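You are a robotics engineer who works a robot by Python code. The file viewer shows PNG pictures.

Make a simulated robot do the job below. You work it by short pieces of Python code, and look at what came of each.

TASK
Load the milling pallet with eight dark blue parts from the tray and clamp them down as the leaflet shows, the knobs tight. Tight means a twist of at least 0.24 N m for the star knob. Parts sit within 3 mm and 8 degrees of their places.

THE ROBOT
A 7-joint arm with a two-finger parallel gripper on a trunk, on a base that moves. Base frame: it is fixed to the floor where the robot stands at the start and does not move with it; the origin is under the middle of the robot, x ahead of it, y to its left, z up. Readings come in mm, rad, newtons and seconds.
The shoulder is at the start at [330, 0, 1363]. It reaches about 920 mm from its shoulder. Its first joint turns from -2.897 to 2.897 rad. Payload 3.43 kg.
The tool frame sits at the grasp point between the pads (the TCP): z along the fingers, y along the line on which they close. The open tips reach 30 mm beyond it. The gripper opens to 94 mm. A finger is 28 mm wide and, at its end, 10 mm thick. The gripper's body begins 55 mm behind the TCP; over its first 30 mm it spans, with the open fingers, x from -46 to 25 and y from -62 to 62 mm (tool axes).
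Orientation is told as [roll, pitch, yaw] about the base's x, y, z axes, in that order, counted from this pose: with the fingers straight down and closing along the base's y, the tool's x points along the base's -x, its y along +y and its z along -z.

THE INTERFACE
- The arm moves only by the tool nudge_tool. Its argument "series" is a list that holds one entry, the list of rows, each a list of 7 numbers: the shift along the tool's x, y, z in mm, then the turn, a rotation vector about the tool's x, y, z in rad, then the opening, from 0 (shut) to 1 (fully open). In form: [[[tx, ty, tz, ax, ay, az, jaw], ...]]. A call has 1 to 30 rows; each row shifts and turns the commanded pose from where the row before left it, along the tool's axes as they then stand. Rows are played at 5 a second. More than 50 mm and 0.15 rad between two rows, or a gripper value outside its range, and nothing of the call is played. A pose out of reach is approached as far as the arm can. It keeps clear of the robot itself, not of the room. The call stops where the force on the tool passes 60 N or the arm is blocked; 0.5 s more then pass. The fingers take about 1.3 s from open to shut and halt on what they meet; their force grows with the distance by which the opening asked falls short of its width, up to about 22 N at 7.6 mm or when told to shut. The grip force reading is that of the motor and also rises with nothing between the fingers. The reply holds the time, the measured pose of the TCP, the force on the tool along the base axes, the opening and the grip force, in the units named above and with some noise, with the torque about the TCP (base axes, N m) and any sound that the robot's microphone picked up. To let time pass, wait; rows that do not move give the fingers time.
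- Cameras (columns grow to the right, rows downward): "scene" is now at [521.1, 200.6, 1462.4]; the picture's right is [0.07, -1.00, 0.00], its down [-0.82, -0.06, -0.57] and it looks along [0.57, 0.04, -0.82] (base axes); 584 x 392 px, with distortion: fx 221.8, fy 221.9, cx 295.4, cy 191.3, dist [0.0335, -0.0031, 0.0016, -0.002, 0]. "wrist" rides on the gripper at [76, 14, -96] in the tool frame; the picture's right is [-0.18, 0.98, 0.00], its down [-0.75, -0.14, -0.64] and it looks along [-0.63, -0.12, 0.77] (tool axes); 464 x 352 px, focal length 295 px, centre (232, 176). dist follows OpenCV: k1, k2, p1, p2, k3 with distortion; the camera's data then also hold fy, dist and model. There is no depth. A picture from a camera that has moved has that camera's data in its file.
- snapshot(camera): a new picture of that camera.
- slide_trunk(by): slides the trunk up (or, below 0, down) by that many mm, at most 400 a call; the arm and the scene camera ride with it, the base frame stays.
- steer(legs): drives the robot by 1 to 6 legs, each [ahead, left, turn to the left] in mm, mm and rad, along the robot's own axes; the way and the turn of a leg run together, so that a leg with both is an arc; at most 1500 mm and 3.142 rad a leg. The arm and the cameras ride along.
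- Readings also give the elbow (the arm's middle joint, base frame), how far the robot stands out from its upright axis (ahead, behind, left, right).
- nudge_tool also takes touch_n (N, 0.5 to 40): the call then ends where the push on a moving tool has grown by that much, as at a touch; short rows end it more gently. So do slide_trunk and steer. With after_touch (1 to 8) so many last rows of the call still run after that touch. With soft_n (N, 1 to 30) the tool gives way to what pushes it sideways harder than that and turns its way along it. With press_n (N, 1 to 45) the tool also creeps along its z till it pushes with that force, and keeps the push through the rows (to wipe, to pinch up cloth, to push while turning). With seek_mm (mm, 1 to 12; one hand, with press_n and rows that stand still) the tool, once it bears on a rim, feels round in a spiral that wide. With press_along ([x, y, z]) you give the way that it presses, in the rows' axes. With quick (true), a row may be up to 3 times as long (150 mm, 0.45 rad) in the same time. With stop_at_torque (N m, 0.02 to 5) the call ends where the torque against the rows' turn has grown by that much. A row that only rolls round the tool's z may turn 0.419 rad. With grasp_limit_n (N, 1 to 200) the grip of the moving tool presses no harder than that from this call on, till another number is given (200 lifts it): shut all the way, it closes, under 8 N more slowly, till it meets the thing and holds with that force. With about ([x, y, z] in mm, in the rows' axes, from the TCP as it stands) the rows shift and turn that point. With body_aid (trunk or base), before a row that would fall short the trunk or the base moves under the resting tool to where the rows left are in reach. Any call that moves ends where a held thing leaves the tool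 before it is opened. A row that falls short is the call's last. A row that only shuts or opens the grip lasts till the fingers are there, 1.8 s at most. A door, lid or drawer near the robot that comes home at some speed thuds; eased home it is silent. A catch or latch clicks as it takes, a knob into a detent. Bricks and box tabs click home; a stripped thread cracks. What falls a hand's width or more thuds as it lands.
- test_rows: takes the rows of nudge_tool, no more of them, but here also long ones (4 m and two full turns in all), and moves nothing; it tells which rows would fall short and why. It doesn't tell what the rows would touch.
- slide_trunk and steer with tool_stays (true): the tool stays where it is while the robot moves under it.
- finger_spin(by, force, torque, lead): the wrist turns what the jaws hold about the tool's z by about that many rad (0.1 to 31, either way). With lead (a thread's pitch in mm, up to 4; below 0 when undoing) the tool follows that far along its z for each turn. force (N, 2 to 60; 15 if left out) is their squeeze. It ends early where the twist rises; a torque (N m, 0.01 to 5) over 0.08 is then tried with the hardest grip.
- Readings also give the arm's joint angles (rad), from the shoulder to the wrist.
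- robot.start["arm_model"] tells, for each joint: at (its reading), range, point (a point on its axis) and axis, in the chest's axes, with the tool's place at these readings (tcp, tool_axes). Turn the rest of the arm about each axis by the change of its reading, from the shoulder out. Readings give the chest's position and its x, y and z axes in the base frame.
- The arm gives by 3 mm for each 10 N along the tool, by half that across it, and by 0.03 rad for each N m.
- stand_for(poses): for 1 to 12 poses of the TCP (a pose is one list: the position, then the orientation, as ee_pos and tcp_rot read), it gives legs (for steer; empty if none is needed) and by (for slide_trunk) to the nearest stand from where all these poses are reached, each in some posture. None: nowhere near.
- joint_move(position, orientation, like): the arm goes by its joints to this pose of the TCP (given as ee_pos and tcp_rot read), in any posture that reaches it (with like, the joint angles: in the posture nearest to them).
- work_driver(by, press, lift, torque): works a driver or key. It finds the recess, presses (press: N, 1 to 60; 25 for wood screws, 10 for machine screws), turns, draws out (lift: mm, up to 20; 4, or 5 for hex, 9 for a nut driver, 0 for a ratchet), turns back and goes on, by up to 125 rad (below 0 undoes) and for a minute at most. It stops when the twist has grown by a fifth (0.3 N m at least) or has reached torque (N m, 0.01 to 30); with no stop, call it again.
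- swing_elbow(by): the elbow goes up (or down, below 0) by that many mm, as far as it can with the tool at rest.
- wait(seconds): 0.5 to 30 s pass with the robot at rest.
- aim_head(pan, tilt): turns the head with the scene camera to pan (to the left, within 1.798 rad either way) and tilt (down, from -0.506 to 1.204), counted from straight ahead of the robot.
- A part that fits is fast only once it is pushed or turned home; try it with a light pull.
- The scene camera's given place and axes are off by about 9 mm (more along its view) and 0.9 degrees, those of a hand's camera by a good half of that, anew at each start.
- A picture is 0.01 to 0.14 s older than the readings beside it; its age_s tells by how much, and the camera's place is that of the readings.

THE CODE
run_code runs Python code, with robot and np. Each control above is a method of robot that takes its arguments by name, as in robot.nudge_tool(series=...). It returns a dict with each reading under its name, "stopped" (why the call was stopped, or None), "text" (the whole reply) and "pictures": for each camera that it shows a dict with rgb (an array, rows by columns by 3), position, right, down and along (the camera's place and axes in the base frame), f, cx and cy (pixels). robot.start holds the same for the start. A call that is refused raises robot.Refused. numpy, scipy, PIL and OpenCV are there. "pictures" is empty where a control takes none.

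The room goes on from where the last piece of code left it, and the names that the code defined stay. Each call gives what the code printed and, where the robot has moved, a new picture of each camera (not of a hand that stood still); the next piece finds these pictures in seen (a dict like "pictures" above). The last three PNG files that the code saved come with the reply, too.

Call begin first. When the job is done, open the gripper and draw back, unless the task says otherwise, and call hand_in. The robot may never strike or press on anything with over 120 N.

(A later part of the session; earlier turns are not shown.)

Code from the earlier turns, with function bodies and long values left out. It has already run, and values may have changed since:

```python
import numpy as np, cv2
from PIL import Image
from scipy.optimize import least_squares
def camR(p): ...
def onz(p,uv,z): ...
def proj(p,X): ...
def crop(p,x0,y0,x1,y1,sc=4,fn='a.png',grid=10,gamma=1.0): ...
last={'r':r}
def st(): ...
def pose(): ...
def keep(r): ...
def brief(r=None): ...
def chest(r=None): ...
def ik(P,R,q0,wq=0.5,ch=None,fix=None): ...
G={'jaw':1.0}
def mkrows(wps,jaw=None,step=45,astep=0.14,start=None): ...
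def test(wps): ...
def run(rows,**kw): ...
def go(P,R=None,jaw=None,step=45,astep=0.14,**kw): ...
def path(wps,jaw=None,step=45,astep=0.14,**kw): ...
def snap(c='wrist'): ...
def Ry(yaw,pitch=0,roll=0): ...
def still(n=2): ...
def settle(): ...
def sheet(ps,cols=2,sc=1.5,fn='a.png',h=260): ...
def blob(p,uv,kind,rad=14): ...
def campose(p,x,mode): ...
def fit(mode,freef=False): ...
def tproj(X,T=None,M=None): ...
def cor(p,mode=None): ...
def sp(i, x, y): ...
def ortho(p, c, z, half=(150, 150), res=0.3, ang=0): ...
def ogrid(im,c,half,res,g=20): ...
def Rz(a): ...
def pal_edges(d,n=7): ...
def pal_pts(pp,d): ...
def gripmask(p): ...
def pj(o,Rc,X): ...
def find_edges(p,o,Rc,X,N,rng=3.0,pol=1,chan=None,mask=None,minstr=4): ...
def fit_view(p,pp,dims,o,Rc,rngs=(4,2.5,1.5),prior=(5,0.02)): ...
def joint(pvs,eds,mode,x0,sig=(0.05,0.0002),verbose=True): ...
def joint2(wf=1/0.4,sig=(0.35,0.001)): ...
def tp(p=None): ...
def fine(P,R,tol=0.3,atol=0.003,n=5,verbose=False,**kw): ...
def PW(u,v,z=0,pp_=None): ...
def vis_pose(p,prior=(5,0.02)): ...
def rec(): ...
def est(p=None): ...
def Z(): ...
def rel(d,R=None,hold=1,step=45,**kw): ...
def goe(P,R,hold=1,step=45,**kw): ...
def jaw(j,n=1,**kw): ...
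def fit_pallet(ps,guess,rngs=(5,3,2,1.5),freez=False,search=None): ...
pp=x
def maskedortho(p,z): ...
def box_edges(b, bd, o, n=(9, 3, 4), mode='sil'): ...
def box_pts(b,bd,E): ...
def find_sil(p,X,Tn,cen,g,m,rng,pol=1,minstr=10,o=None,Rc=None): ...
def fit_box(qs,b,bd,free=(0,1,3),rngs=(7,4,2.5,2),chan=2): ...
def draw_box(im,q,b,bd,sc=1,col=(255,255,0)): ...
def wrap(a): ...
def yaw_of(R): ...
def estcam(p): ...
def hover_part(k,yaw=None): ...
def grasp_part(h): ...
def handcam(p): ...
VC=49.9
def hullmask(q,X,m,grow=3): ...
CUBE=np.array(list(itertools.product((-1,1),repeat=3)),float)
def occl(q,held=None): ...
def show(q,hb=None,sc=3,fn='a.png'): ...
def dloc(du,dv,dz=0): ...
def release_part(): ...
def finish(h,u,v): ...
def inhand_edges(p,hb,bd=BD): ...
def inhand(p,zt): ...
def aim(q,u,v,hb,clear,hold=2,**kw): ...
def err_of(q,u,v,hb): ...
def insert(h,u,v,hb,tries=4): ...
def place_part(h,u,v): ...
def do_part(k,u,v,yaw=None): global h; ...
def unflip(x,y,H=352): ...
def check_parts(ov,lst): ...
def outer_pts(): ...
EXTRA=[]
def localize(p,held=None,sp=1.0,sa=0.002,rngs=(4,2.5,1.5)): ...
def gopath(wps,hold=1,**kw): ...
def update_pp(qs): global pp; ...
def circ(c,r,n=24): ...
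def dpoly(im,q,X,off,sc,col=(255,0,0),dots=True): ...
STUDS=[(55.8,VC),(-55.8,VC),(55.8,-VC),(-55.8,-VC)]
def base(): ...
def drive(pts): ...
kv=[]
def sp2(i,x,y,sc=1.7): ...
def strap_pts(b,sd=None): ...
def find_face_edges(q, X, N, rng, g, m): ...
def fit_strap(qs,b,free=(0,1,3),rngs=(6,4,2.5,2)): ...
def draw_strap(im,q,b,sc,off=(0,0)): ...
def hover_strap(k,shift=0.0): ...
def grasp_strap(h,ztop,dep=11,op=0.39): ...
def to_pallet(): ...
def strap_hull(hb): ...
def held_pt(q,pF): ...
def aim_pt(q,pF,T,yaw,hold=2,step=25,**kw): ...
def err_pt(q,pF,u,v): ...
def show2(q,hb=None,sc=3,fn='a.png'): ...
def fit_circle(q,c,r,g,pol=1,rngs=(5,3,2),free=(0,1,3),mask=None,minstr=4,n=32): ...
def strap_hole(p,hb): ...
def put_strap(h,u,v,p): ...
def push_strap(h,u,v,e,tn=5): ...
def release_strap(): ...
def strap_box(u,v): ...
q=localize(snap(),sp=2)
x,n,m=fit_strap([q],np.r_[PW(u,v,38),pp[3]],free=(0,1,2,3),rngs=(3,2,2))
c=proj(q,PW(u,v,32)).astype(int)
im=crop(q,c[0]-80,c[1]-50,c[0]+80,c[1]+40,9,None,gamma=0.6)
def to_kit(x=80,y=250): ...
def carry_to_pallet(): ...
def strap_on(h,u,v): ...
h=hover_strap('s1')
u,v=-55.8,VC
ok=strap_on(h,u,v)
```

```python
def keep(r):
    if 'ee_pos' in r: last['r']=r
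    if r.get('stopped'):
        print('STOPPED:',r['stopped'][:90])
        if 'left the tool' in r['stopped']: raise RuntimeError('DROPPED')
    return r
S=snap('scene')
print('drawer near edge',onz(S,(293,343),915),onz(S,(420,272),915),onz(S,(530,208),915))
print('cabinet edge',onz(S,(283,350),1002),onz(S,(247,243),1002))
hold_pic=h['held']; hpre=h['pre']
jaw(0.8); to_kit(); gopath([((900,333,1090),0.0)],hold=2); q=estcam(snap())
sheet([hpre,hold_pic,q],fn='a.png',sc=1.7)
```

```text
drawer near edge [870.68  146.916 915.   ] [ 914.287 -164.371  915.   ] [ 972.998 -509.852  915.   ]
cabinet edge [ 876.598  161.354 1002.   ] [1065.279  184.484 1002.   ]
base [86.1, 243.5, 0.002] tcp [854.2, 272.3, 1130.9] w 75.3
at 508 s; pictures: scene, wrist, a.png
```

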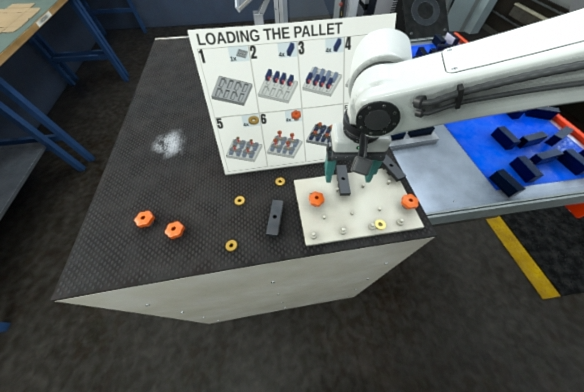

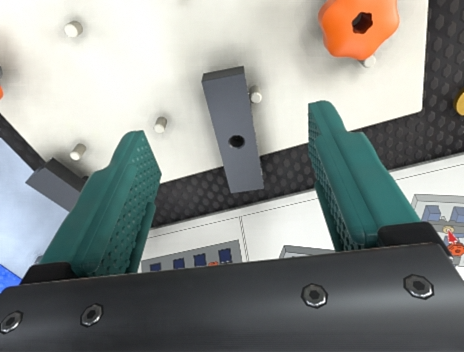

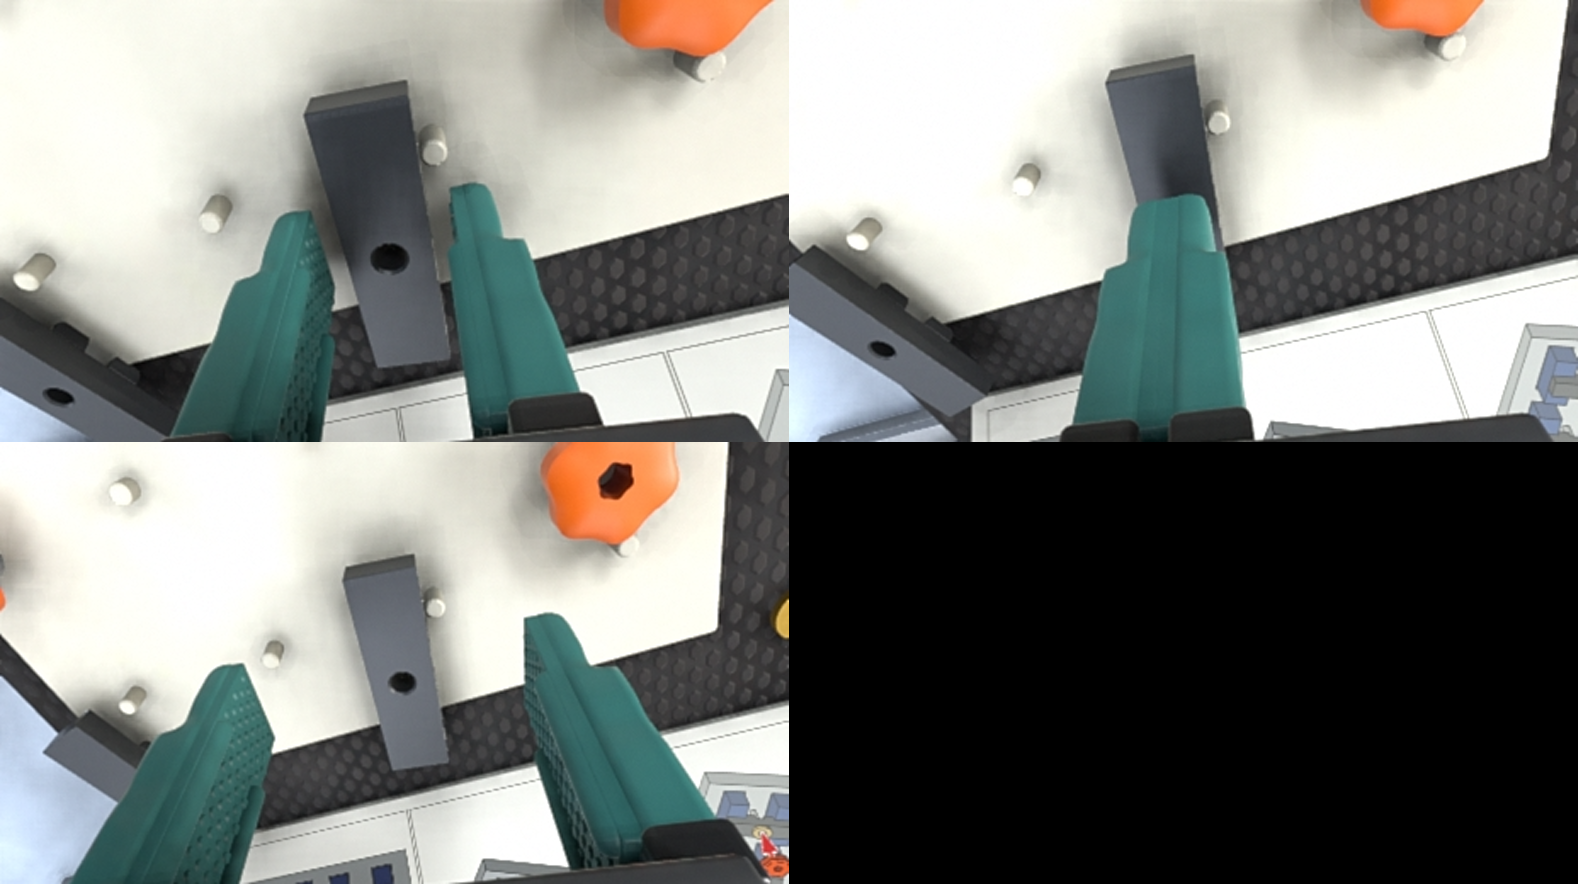

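```python
def grasp_strap(h,ztop,dep=13,op=0.39):
    q=h['q']; G['jaw']=op
    Pg=h['Pg'].copy(); Pg[2]=ztop+36
    run(mkrows([(Pg,Ry(h['yaw']))],start=(q['P'],q['R']))+[Z()]*3)
    q=estcam(snap()); b=h['b'].copy(); b[2]=ztop; b,n,m=fit_strap([q],b,rngs=(4,2.5,2))
    Pg=b[:3]+h['shift']*Rz(b[3])[:,0]; Pg[2]=ztop-dep+30; d=Pg-q['P']; print(' second',d,n,round(m,2))
    if np.abs(d[:2]).max()>3: raise RuntimeError('off')
    r=rel(d,hold=0,step=5,touch_n=4)
    if r.get('stopped'): raise RuntimeError('touch on the way down')
    h['pre']=estcam(snap())
    jaw(0.0); still(3); h['w']=st()['width']; h['Pgrasp']=est()[0]; h['zt']=ztop-h['Pgrasp'][2]; print('grip',st()['width'],st()['grip_force'],st()['wrist_force'],h['Pgrasp'])
    rel([0,0,8],step=4,hold=0); keep(robot.wait(seconds=4)); rel([0,0,14],step=5,hold=0); keep(robot.wait(seconds=3))
    rel([0,0,1095-est()[0][2]],step=10,hold=3); h['held']=snap(); brief()
    if st()['width']<20: raise RuntimeError('empty')
    hb,n,m=fit_strap([handcam(h['held'])],[-h['shift'],0,h['zt'],0.004],free=(0,1)); h['hb']=hb; print('in hand',hb,n,round(m,2),'zt',h['zt'])
    im=cv2.resize(h['held']['rgb'][:270],None,fx=2,fy=2,interpolation=cv2.INTER_CUBIC); draw_strap(im,handcam(h['held']),hb,2); h['im2']=im
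def carry_to_pallet(z=1095):
    gopath([((950,245,z),0.2)]); b=base()
    drive([(b[0],b[1]-235),(420,-60,0.0)]); keep(robot.aim_head(pan=-0.3,tilt=1.1))
def strap_on(h,u,v):
    gopath([(PW(u,min(v-90,-40),140),pp[3]),(PW(u,v,115),pp[3])],hold=3); p=snap()
    if st()['width']<20: raise RuntimeError('empty')
    e=put_strap(h,u,v,p); hb=h['hb2']; held=strap_hull(hb); last_z=99
    for i in range(4):
        if e[2]<39.0 or abs(e[2]-last_z)<0.5: break
        last_z=e[2]; r=rel([0,0,-e[2]+34],hold=0,step=3,touch_n=5)
        q=localize(snap(),held,sp=1.5); e=err_pt(q,hb[:3],u,v); print(' end',e,q['n'],round(q['m'],2),st()['wrist_force']); h['end']=q
    ok=e[2]<39.0
    if ok: release_strap(); EXTRA.append(strap_box(u,v))
    return ok
h=hover_strap('s1'); grasp_strap(h,1027.8); Image.fromarray(np.hstack([h['im'],h['im2']])).save('a.png')
```

```text
s1 [ 923.073  333.19  1027.578    0.018] 43 0.23 free z [ 922.944  333.255 1027.97     0.019] corr [-2.66   0.208] 0.0015141035652979362
 second [  0.222   0.322 -19.886] 43 0.25
grip 23.8 22.1 [0.2, 0.3, -0.3] [ 922.105  333.787 1045.529]
t 523.5 pos [921.5, 333.3, 1094.8] rot [0.001, 0.002, 0.026] F [-0.2, -0.2, -2.3] T [-0.01, 0.02, 0.01] w 23.8 g 22.0 q [0.595, 1.768, -1.908, 1.927, 1.648, -1.19, 1.26] elb [736.4, 70.9, 1420.0]
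in hand [ -0.766  -0.051 -17.729   0.004] 23 0.18 zt -17.729280756974504
at 524 s; pictures: scene, wrist, a.png
```

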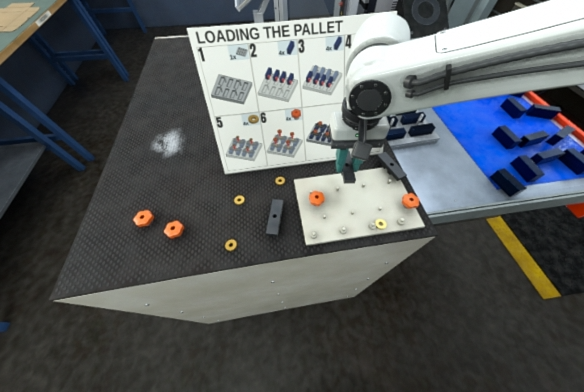

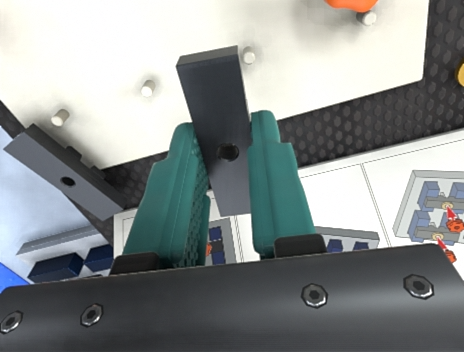

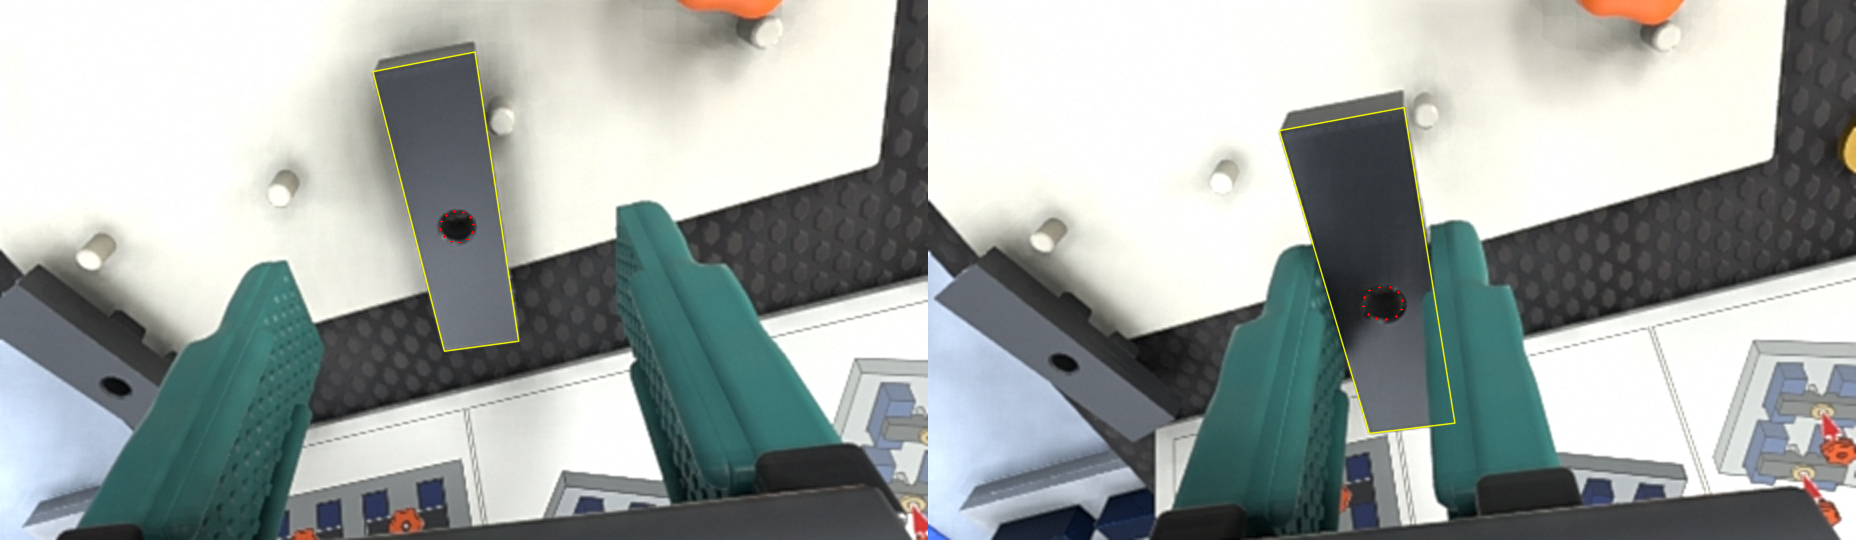

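```python
carry_to_pallet(); u,v=-55.8,VC
ok=strap_on(h,u,v); print(ok); show2(h['end'],h['hb2'],2);
```

```text
base [417.8, -53.4, 0.009] tcp [1283.0, -46.3, 1095.9] w 23.8
edges [ -0.783  -0.198 -18.029   0.004] hole [ -0.023  -0.138 -18.029   5.177] 28 0.15
 low [-0.076 -0.234 73.423] 0.0026 52 0.24 [-0.646 -0.235  0.625]
STOPPED: stopped in row 7: the force on the tool changed by as much as was asked; the commanded pos
 end [ 1.363 -0.7   59.112] 44 0.22 [-1.8, 1.4, -2.8]
STOPPED: stopped in row 5: the force on the tool changed by as much as was asked; the commanded pos
 end [ 1.307 -0.652 50.924] 42 0.29 [-1.8, -0.2, -3.4]
STOPPED: stopped in row 6: the force on the tool changed by as much as was asked; the commanded pos
 end [ 1.485 -0.553 36.966] 30 0.4 [0.8, 3.6, -2.0]
True
at 543 s; pictures: scene, wrist, a.png
```

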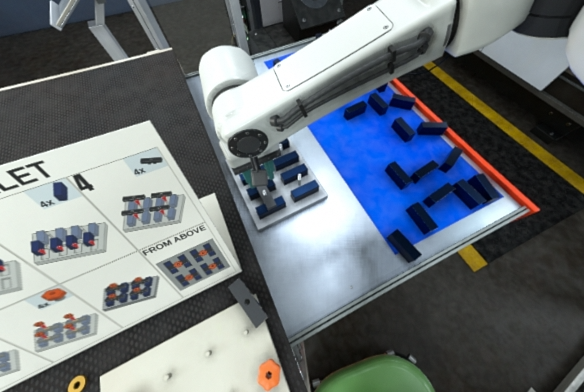

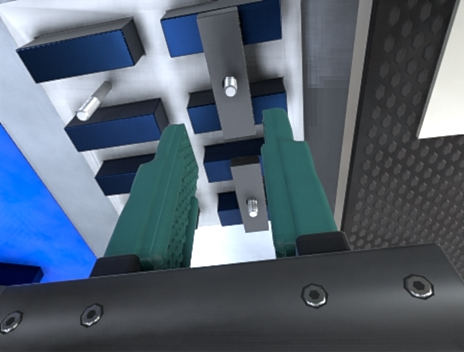

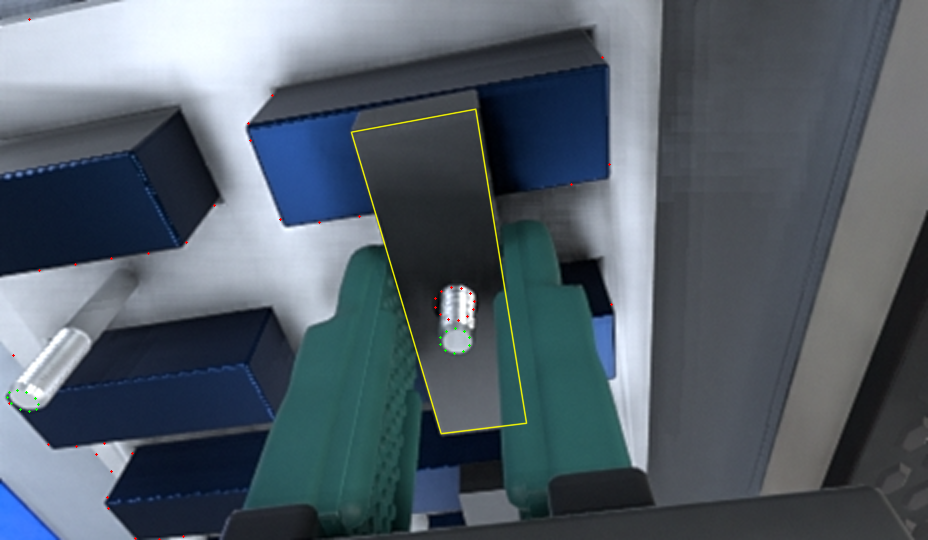

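```python
to_kit(); h=hover_strap('s3'); Image.fromarray(h['im']).save('a.png'); brief()
```

```text
base [79.2, 252.9, -0.012] tcp [848.0, 270.6, 1130.4] w 34.7
s3 [ 962.875  210.762 1027.447    0.445] 43 0.24 free z [ 962.601  210.829 1028.427    0.447] corr [-0.214 -2.061] 0.019235034803026296
t 552.8 pos [962.9, 213.3, 1079.3] rot [-0.004, 0.002, 0.426] F [0.0, 0.1, 0.0] T [0.0, -0.01, 0.02] w 74.8 g 0.1 q [0.763, 1.677, -1.895, 1.758, 1.614, -1.236, 0.534] elb [697.9, 15.9, 1391.4]
at 553 s; pictures: scene, wrist, a.png
```

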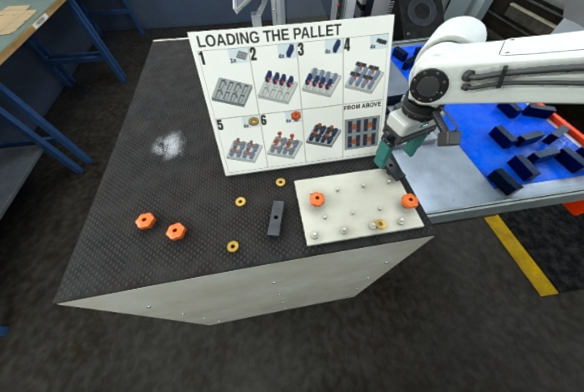

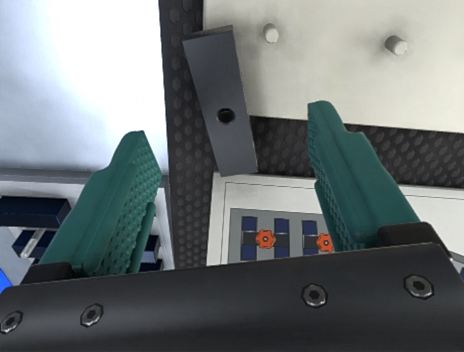

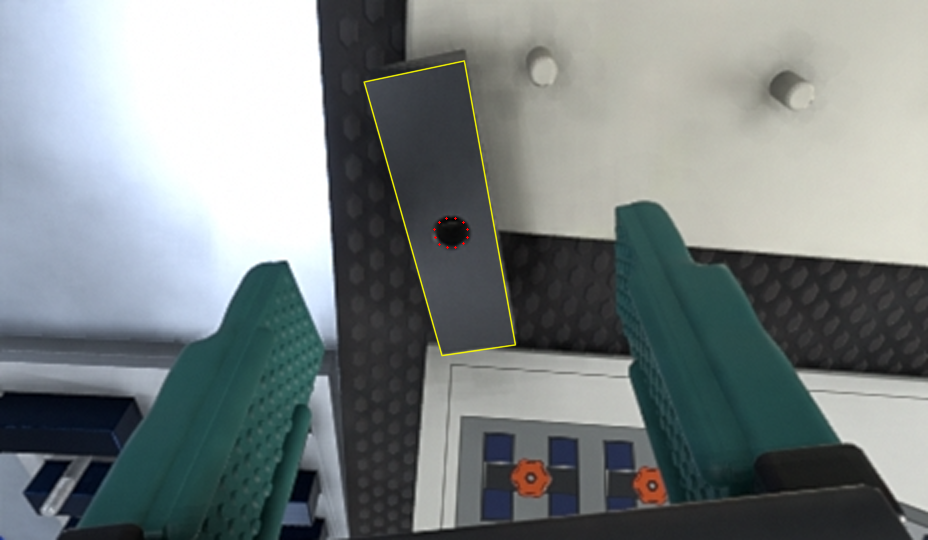

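```python
grasp_strap(h,1027.8); carry_to_pallet(); u,v=55.8,-VC
ok=strap_on(h,u,v); print(ok); Image.fromarray(np.hstack([h['im2'],show2(h['end'],h['hb2'],2,None)])).save('a.png')
```

```text
second [  1.445  -0.012 -20.586] 38 0.31
grip 23.7 21.2 [-0.1, 0.6, 0.5] [ 964.662  209.922 1044.631]
t 566.9 pos [963.4, 209.4, 1096.0] rot [0.001, -0.001, 0.453] F [0.5, 0.3, -2.6] T [0.01, 0.01, 0.01] w 23.7 g 22.3 q [0.777, 1.71, -1.869, 1.765, 1.658, -1.25, 0.49] elb [696.8, 14.5, 1402.2]
in hand [ -0.437   0.137 -16.831   0.004] 20 0.15 zt -16.830958545778003
base [422.8, -61.4, 0.009] tcp [1291.8, -57.3, 1094.0] w 23.7
edges [ -0.235   0.015 -17.131   0.004] hole [ -0.313   0.013 -17.131   5.132] 26 0.12
 low [-0.33   0.973 72.882] -0.0004 18 0.38 [-0.36   0.702 -0.894]
 low [ 0.683 -0.023 70.934] 0.0011 29 0.32 [ 0.212  0.089 -2.063]
 low [-0.429 -0.333 71.842] -0.0082 26 0.42 [ 0.027  1.01  -0.957]
STOPPED: stopped in row 14: the force on the tool changed by as much as was asked; the commanded po
 end [ 0.129 -0.884 37.797] 27 0.27 [-1.7, 0.3, -2.0]
True
at 586 s; pictures: scene, wrist, a.png
```

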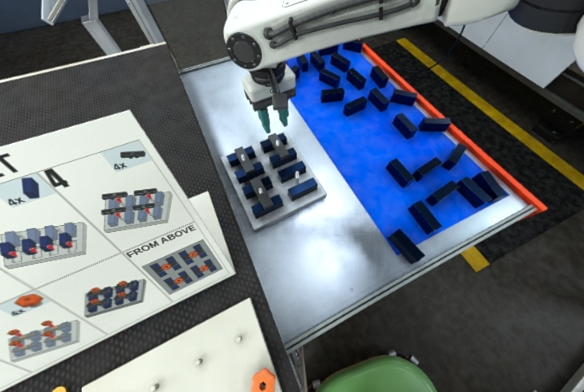

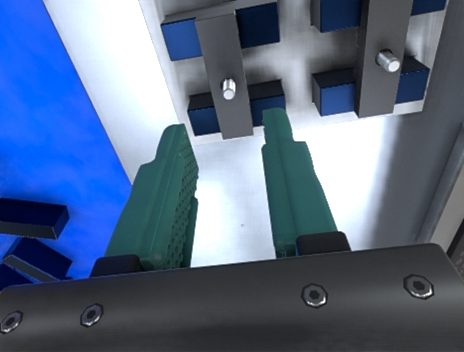

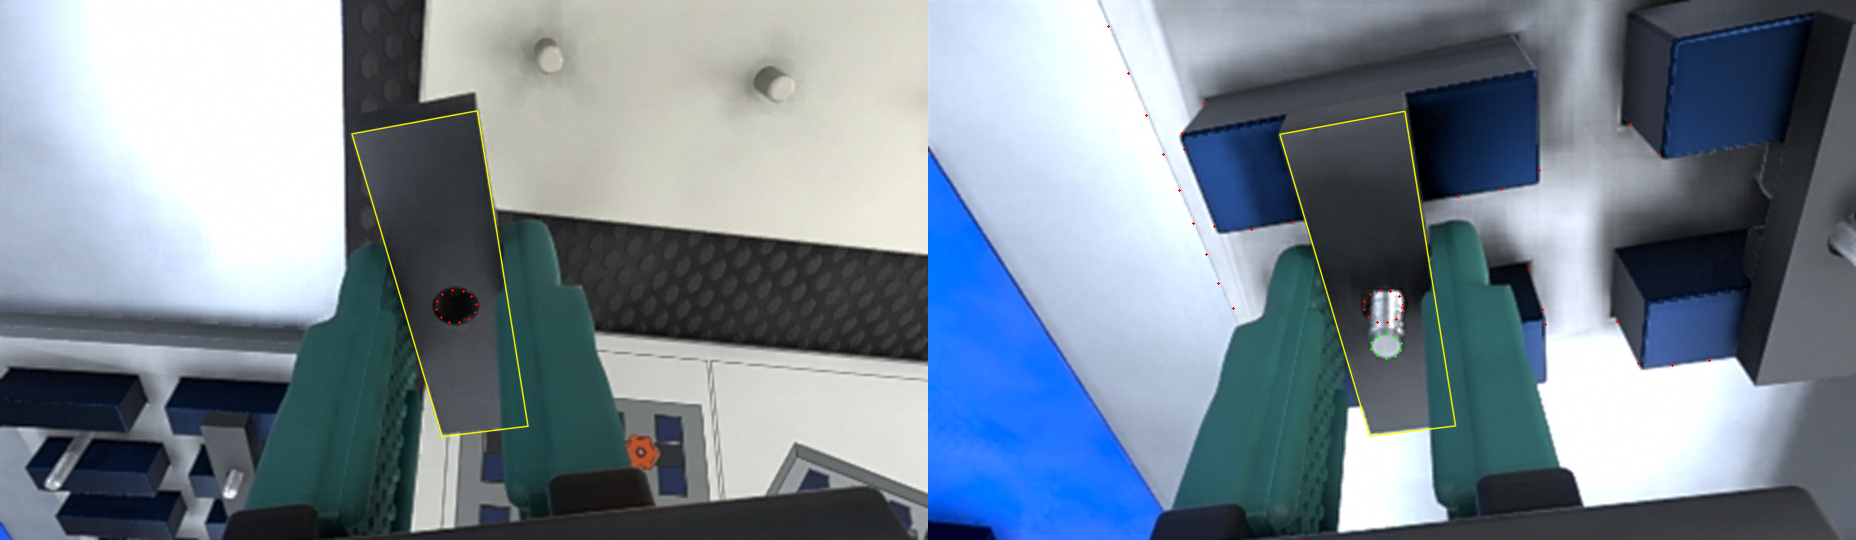

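```python
to_kit(); h=hover_strap('s4')
if h['n']<25 or h['m']>0.6: Image.fromarray(h['im']).save('a.png'); raise RuntimeError('poor fit')
grasp_strap(h,1019.6); Image.fromarray(np.hstack([h['im'],h['im2']])).save('a.png')
```

```text
base [66.7, 251.9, 0.006] tcp [841.9, 281.0, 1128.4] w 34.7
s4 [ 825.04   493.659 1019.187   -0.103] 44 0.51 free z [ 824.078  493.915 1022.866   -0.104] corr [1.252 0.472] -0.0002310846475774564
 second [  0.588  -1.412 -19.274] 44 0.3
grip 24.0 22.3 [-0.2, 0.2, 0.2] [ 826.792  491.78  1036.237]
t 611.7 pos [826.1, 491.7, 1096.7] rot [0.006, 0.0, -0.102] F [0.3, -0.6, -2.4] T [0.01, 0.0, 0.02] w 24.0 g 21.5 q [0.337, 1.717, -1.857, 2.039, 1.573, -1.244, 1.791] elb [759.7, 171.4, 1406.4]
in hand [ -1.198   0.241 -16.637   0.004] 15 0.17 zt -16.637291282583533
at 612 s; pictures: scene, wrist, a.png
```

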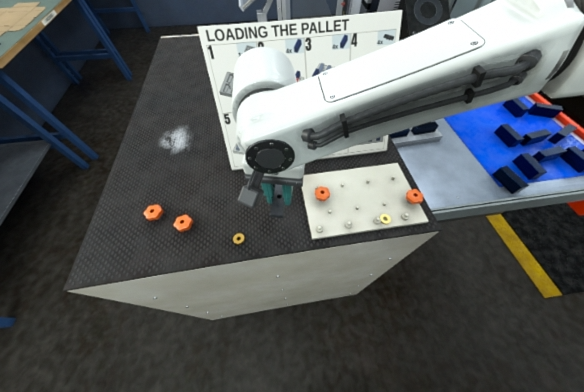

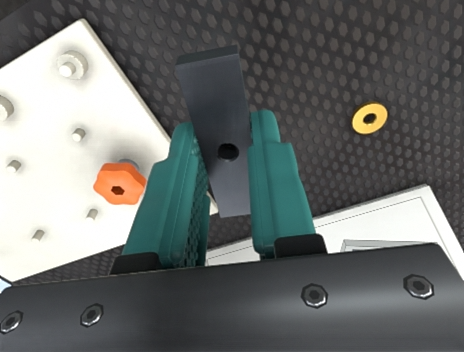

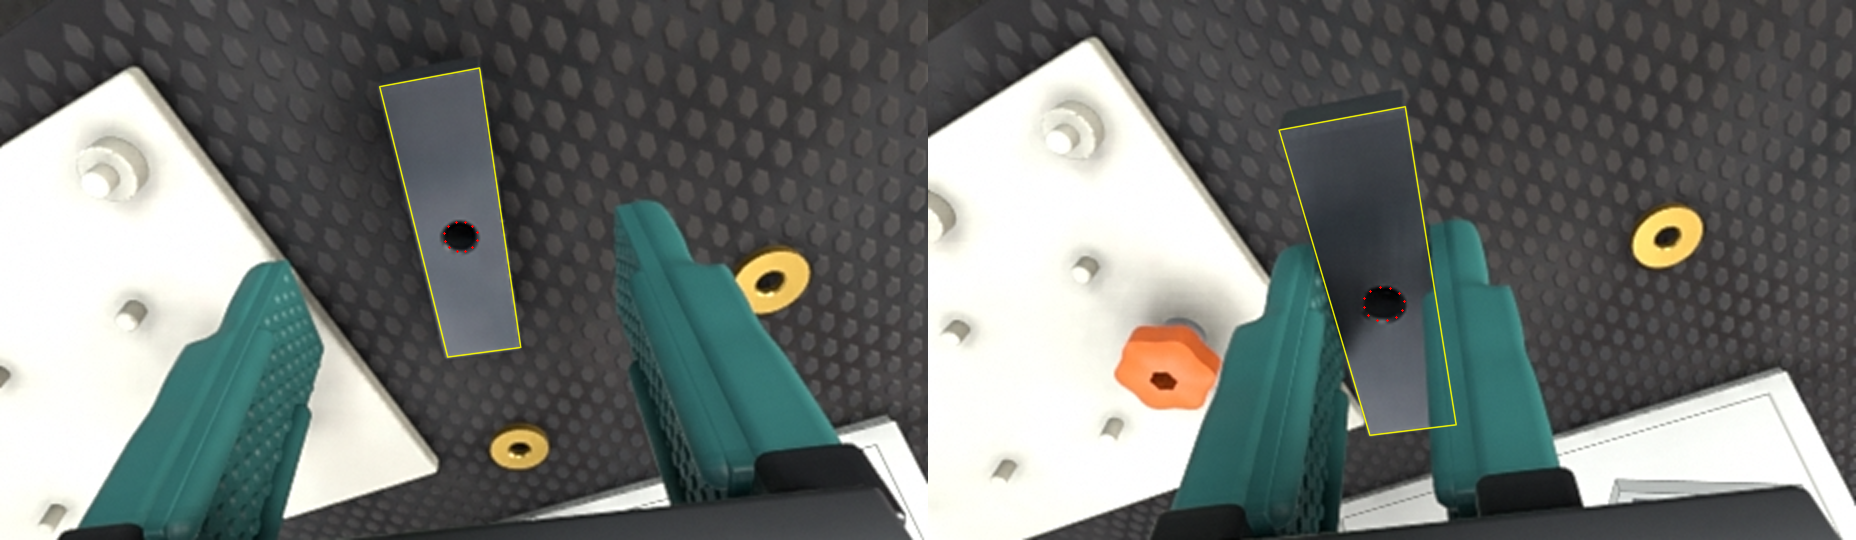

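```python
kv.append(h['q']); kv.append(estcam(h['held']))
carry_to_pallet(); u,v=-55.8,-VC
ok=strap_on(h,u,v); print(ok); show2(h['end'],h['hb2'],2,'a.png')
if ok:
    G['jaw']=1.0; ov=[]
    for P,y in [(PW(-30,-30,125),pp[3]+0.5),(PW(0,-50,135),pp[3]+np.pi/2),(PW(40,-30,125),pp[3]+2.3)]:
        gopath([(P,y)],hold=3); p=snap(); q=localize(p,sp=2); print(q['n'],q['m'],q['dx'],q['da']); ov.append(q)
    for (u,v) in STUDS:
        x,n,m=fit_strap(ov,np.r_[PW(u,v,38),pp[3]],free=(0,1,2,3),rngs=(3,2,2)); print((u,v),Rz(pp[3]).T@(x[:3]-PW(u,v)),round(x[3]-pp[3],3),n,round(m,2))
    sheet([show2(q,None,1,None) for q in ov],fn='b.png',sc=1.6)
```

```text
base [423.5, -65.3, 0.009] tcp [1304.3, -71.5, 1093.9] w 24.0
edges [ -0.578  -0.069 -16.937   0.004] hole [ -0.711  -0.136 -16.937   5.121] 23 0.16
 low [ 0.763  0.029 74.533] 0.0018 39 0.15 [-0.026 -0.648  0.142]
 low [ 0.066  0.378 71.386] 0.0019 40 0.18 [ 0.263 -0.026  0.46 ]
STOPPED: stopped in row 7: the force on the tool changed by as much as was asked; the commanded pos
 end [-0.404  0.651 54.412] 33 0.25 [-0.5, 0.0, -2.9]
STOPPED: stopped in row 7: the force on the tool changed by as much as was asked; the commanded pos
 end [ 0.197  0.701 37.388] 28 0.3 [-0.8, 0.2, -0.8]
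True
64 0.23863785809460175 [-0.306  0.125 -0.336] [ 0.001 -0.001  0.002]
59 0.16410358728895852 [-1.42  -0.047 -0.399] [ 0.    -0.     0.001]
81 0.23129170107172936 [-0.169 -0.09  -0.069] [-0.    -0.001  0.001]
(55.8, 49.9) [-0.642 -0.837 38.094] -0.002 107 0.21
(-55.8, 49.9) [ 0.448 -0.68  38.097] 0.002 101 0.2
(55.8, -49.9) [-0.501 -1.084 38.023] -0.003 108 0.33
(-55.8, -49.9) [-0.944  0.939 38.044] 0.003 77 0.25
at 639 s; pictures: scene, wrist, a.png, b.png
```

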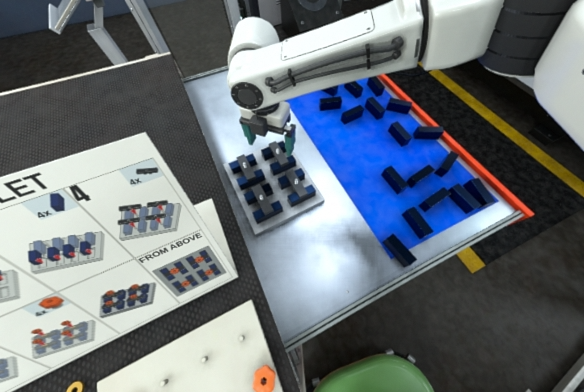

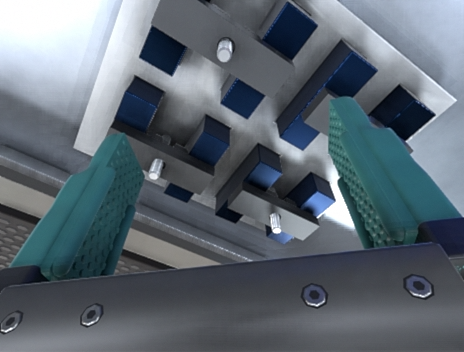

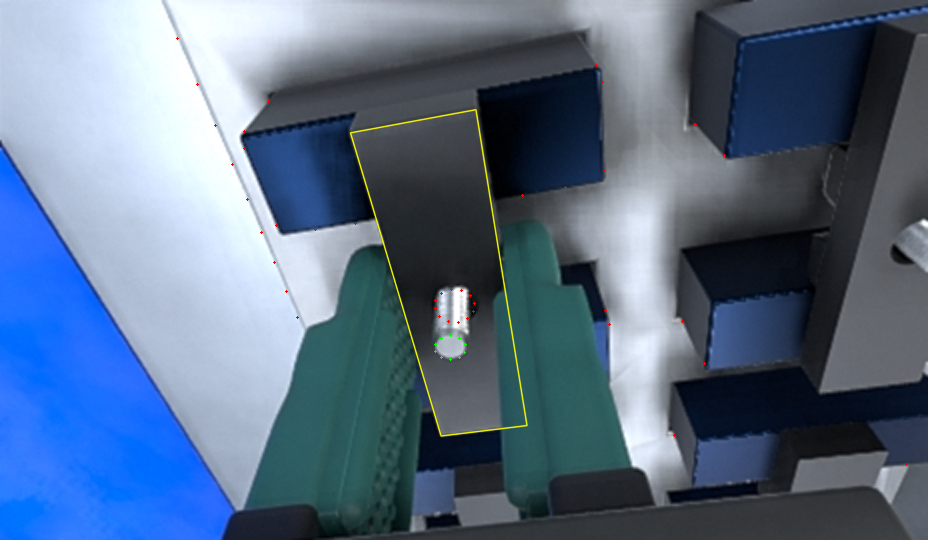

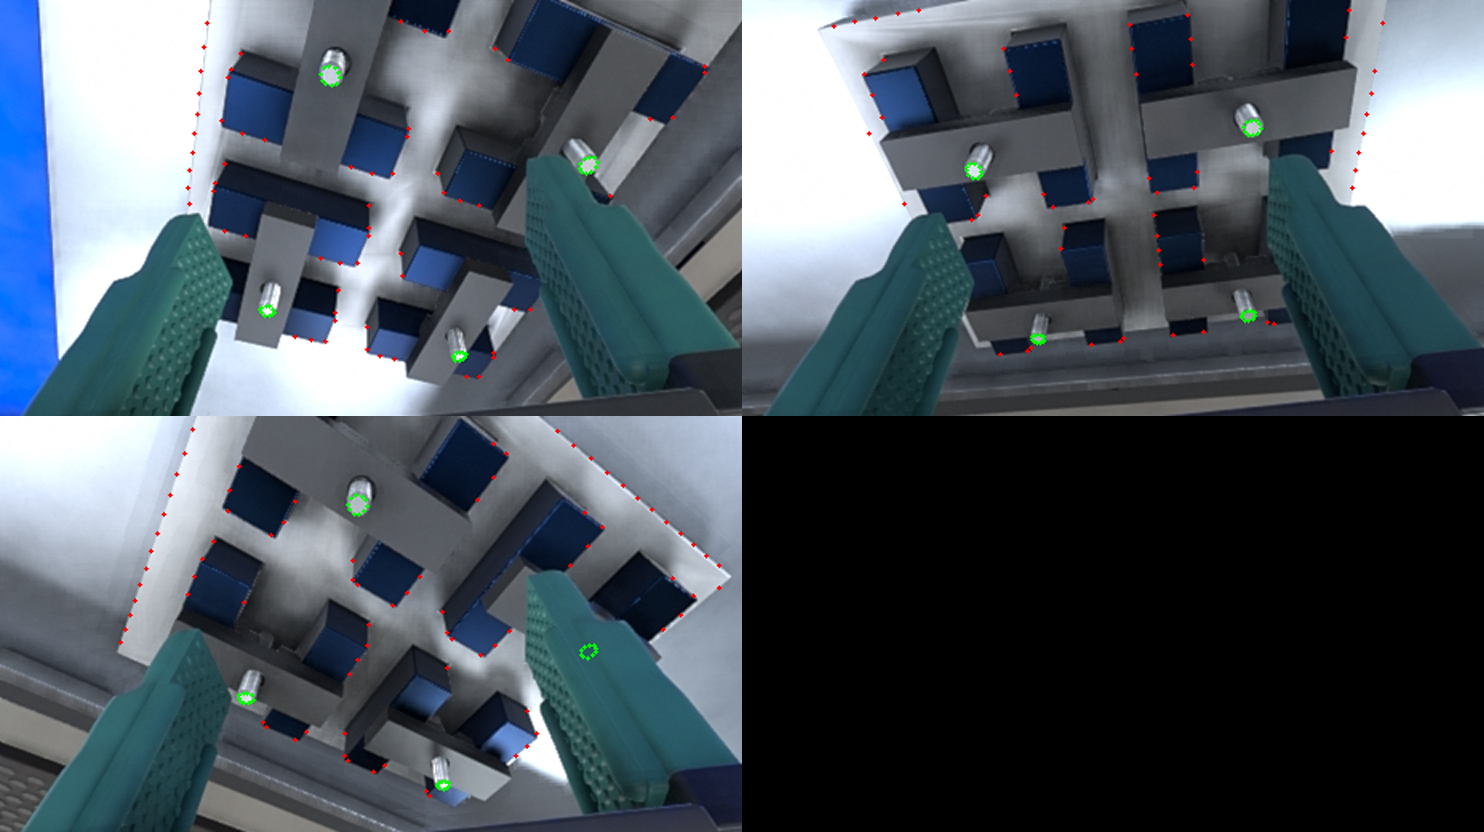

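```python
update_pp(ov); print(pp)
SP_=[]
ov=[localize(q['raw'],sp=2) for q in ov]
STR={}
for (u,v) in STUDS:
    x,n,m=fit_strap(ov,np.r_[PW(u,v,38),pp[3]],free=(0,1,3),rngs=(3,2,2)); STR[u,v]=np.r_[(Rz(pp[3]).T@(x[:3]-PW(u,v)))[:2],x[3]-pp[3]]
print(STR)
to_kit(60,330)
wv=[]
for P,R in [((800,265,1065),Ry(0.1)),((815,280,1085),Ry(1.3,-0.35)),((900,490,1060),Ry(0.0)),((860,580,1060),Ry(0.0)),((760,580,1060),Ry(0.2))]:
    t=test([(P,R)])
    if 'every' not in t: print(t); continue
    go(np.array(P)+[0,0,40],R); go(P,R); still(2); brief(); wv.append(estcam(snap())); rel([0,0,40])
sheet(wv,fn='a.png',sc=1.7)
```

```text
[[1259.901   96.427  924.709    0.203]
 [1261.077   96.775  924.793    0.204]
 [1259.685   96.822  924.507    0.205]]
[1260.221   96.675  924.408    0.204]
{(55.8, 49.9): array([-0.637, -0.726, -0.002]), (-55.8, 49.9): array([ 0.465, -0.663,  0.003]), (55.8, -49.9): array([-0.459, -1.067, -0.002]), (-55.8, -49.9): array([-0.931,  0.867,  0.004])}
base [66.1, 332.3, -0.004] tcp [836.2, 349.1, 1130.5] w 94.0
t 653.3 pos [799.6, 265.2, 1063.1] rot [-0.001, -0.006, 0.102] F [0.1, 0.2, 0.2] T [0.0, 0.0, -0.04] w 94.0 g 0.1 q [1.114, 1.597, -1.941, 2.29, 1.335, -1.276, 1.1] elb [590.7, 9.7, 1373.9]
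t 657.3 pos [814.6, 280.4, 1085.3] rot [-0.004, -0.348, 1.301] F [0.7, -0.4, -0.7] T [0.02, 0.01, -0.02] w 94.0 g 0.0 q [1.255, 1.52, -1.852, 2.272, 1.449, -1.054, -0.297] elb [544.9, -14.3, 1353.0]
t 661.8 pos [900.3, 488.9, 1058.5] rot [-0.001, -0.004, -0.001] F [0.0, 0.2, -0.2] T [0.01, 0.0, -0.04] w 94.0 g 0.0 q [0.473, 1.517, -1.805, 1.855, 1.445, -1.363, 1.398] elb [743.8, 190.0, 1332.2]
t 664.7 pos [858.0, 578.5, 1060.0] rot [-0.002, -0.003, 0.0] F [-0.5, -0.3, -1.0] T [0.03, -0.02, 0.01] w 94.0 g 0.0 q [0.295, 1.504, -1.796, 1.871, 1.435, -1.377, 1.592] elb [763.5, 251.7, 1331.3]
t 667.9 pos [759.0, 579.8, 1058.1] rot [0.004, 0.0, 0.201] F [-0.1, 0.8, 0.5] T [0.0, 0.0, 0.02] w 94.0 g 0.1 q [0.332, 1.517, -1.838, 2.183, 1.37, -1.381, 1.672] elb [759.8, 242.2, 1330.8]
at 669 s; pictures: scene, wrist, a.png
```

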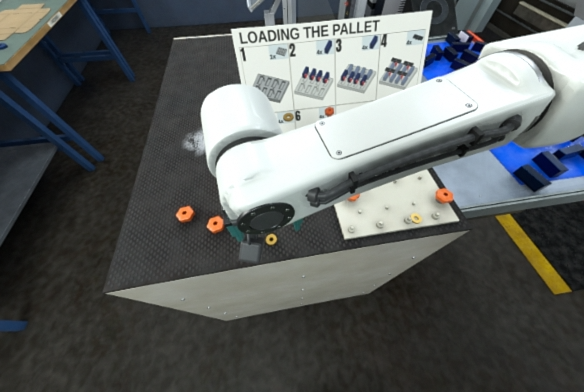

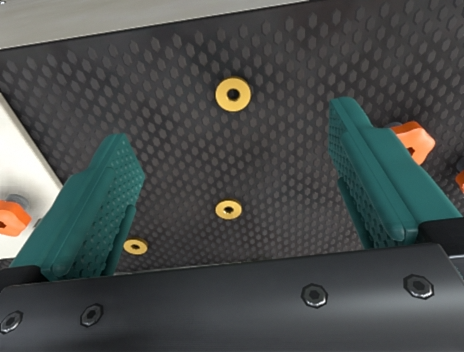

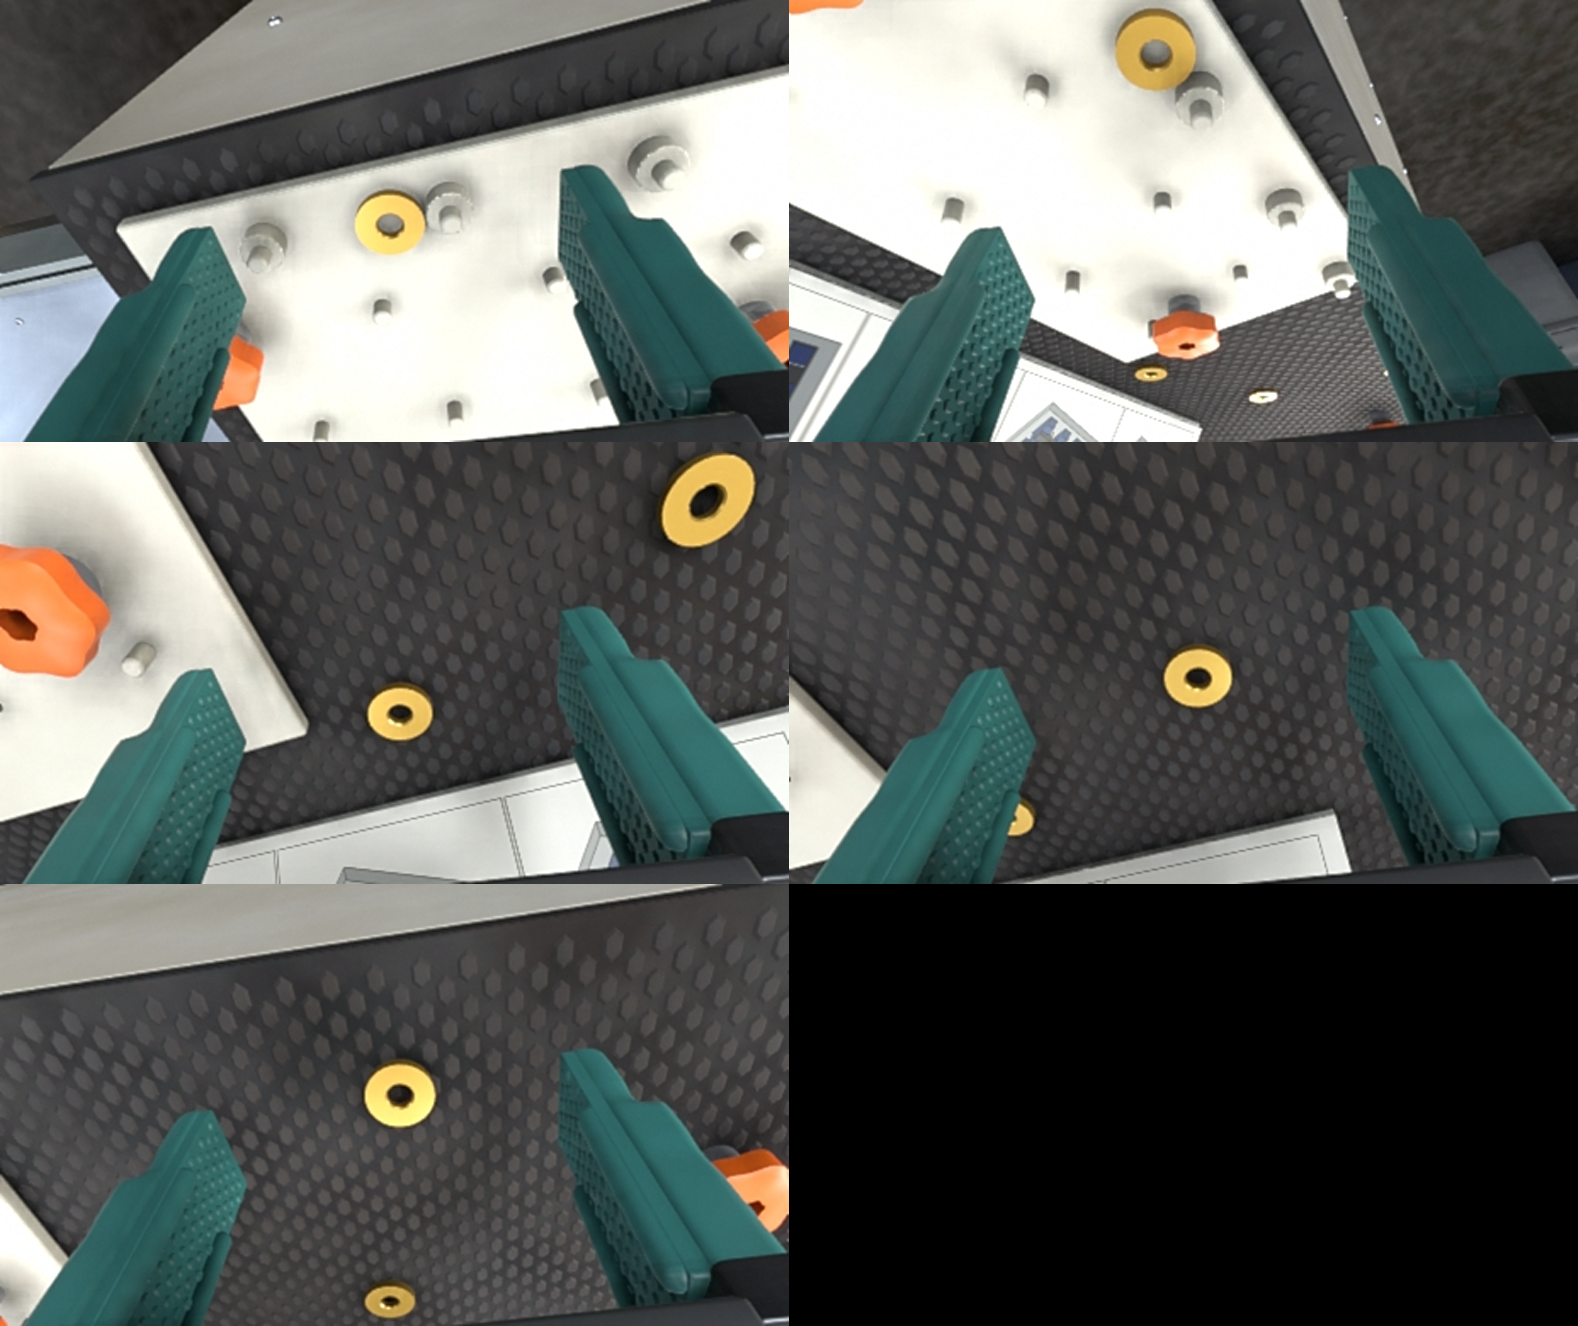

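```python
wv.append(estcam(snap()))
def yel(q):
    im=q['rgb'].astype(float); return np.clip((np.minimum(im[...,0],1.3*im[...,1])-im[...,2]),0,90)*2
def fit_washer(qs,c,r=12.0,th=3.0,free=(0,1),rngs=(8,5,3,2),n=36,mask=None):
    x=np.r_[c,r,th].astype(float); free=list(free); a=np.linspace(0,2*np.pi,n,endpoint=False); N=np.c_[np.cos(a),np.sin(a),0*a]
    def pts(x,near): return x[:3]+x[3]*N-np.outer(near*x[4],[0,0,1])
    for rg in rngs:
        D=[]
        for q in qs:
            near=((q['position']-(x[:3]+x[3]*N))*N).sum(1)>0
            I,U,Nn=find_edges(q,q['position'],camR(q),pts(x,near),N,rg,pol=-1,chan=yel(q),minstr=20,mask=mask)
            if len(I): D.append((q,near,I,U,Nn))
        def f(y):
            z=x.copy(); z[free]=y
            return np.concatenate([((pj(q['position'],camR(q),pts(z,near)[I])-U)*Nn).sum(1) for q,near,I,U,Nn in D])
        so=least_squares(f,x[free],loss='cauchy',f_scale=0.5); x[free]=so.x
    return x,len(so.fun),np.median(np.abs(so.fun))
WB={}
for k,i,xy,z in [('wA',0,(390,223),1013),('wB',2,(400,714),1005),('wC',3,(1198,678),1005),('wD',4,(400,1096),1005)]:
    c=onz(wv[i],sp2(i,*xy),z); x,n,m=fit_washer(wv+[kv[3]],c,free=(0,1,2,3),rngs=(4,3,2)); WB[k]=x; print(k,x,n,m)
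    x,n,m=fit_washer([wv[i]],np.r_[x[:2],z],free=(0,1,3,4),rngs=(4,3,2)); print('  single',x,n,m)
crop(wv[4],200,95,270,155,14,'a.png');
```

```text
wA [ 808.858  264.146 1014.344   11.485    3.   ] 72 0.1979117066851911
  single [ 809.556  264.175 1013.      11.751    2.085] 36 0.05882481868898893
wB [ 930.273  487.981 1006.883   11.746    3.   ] 138 0.31478254789932913
  single [ 931.516  487.681 1005.      12.06     1.535] 36 0.0978023118558308
wC [ 875.138  582.539 1005.664   11.482    3.   ] 158 0.5470020074404782
  single [ 875.818  581.807 1005.      12.037    1.762] 36 0.07736125366962593
wD [770.406 584.251 996.46   12.452   3.   ] 72 0.25801480328071463
  single [ 765.387  583.662 1005.      12.       1.785] 36 0.10100633775624182
at 669 s; pictures: a.png
```

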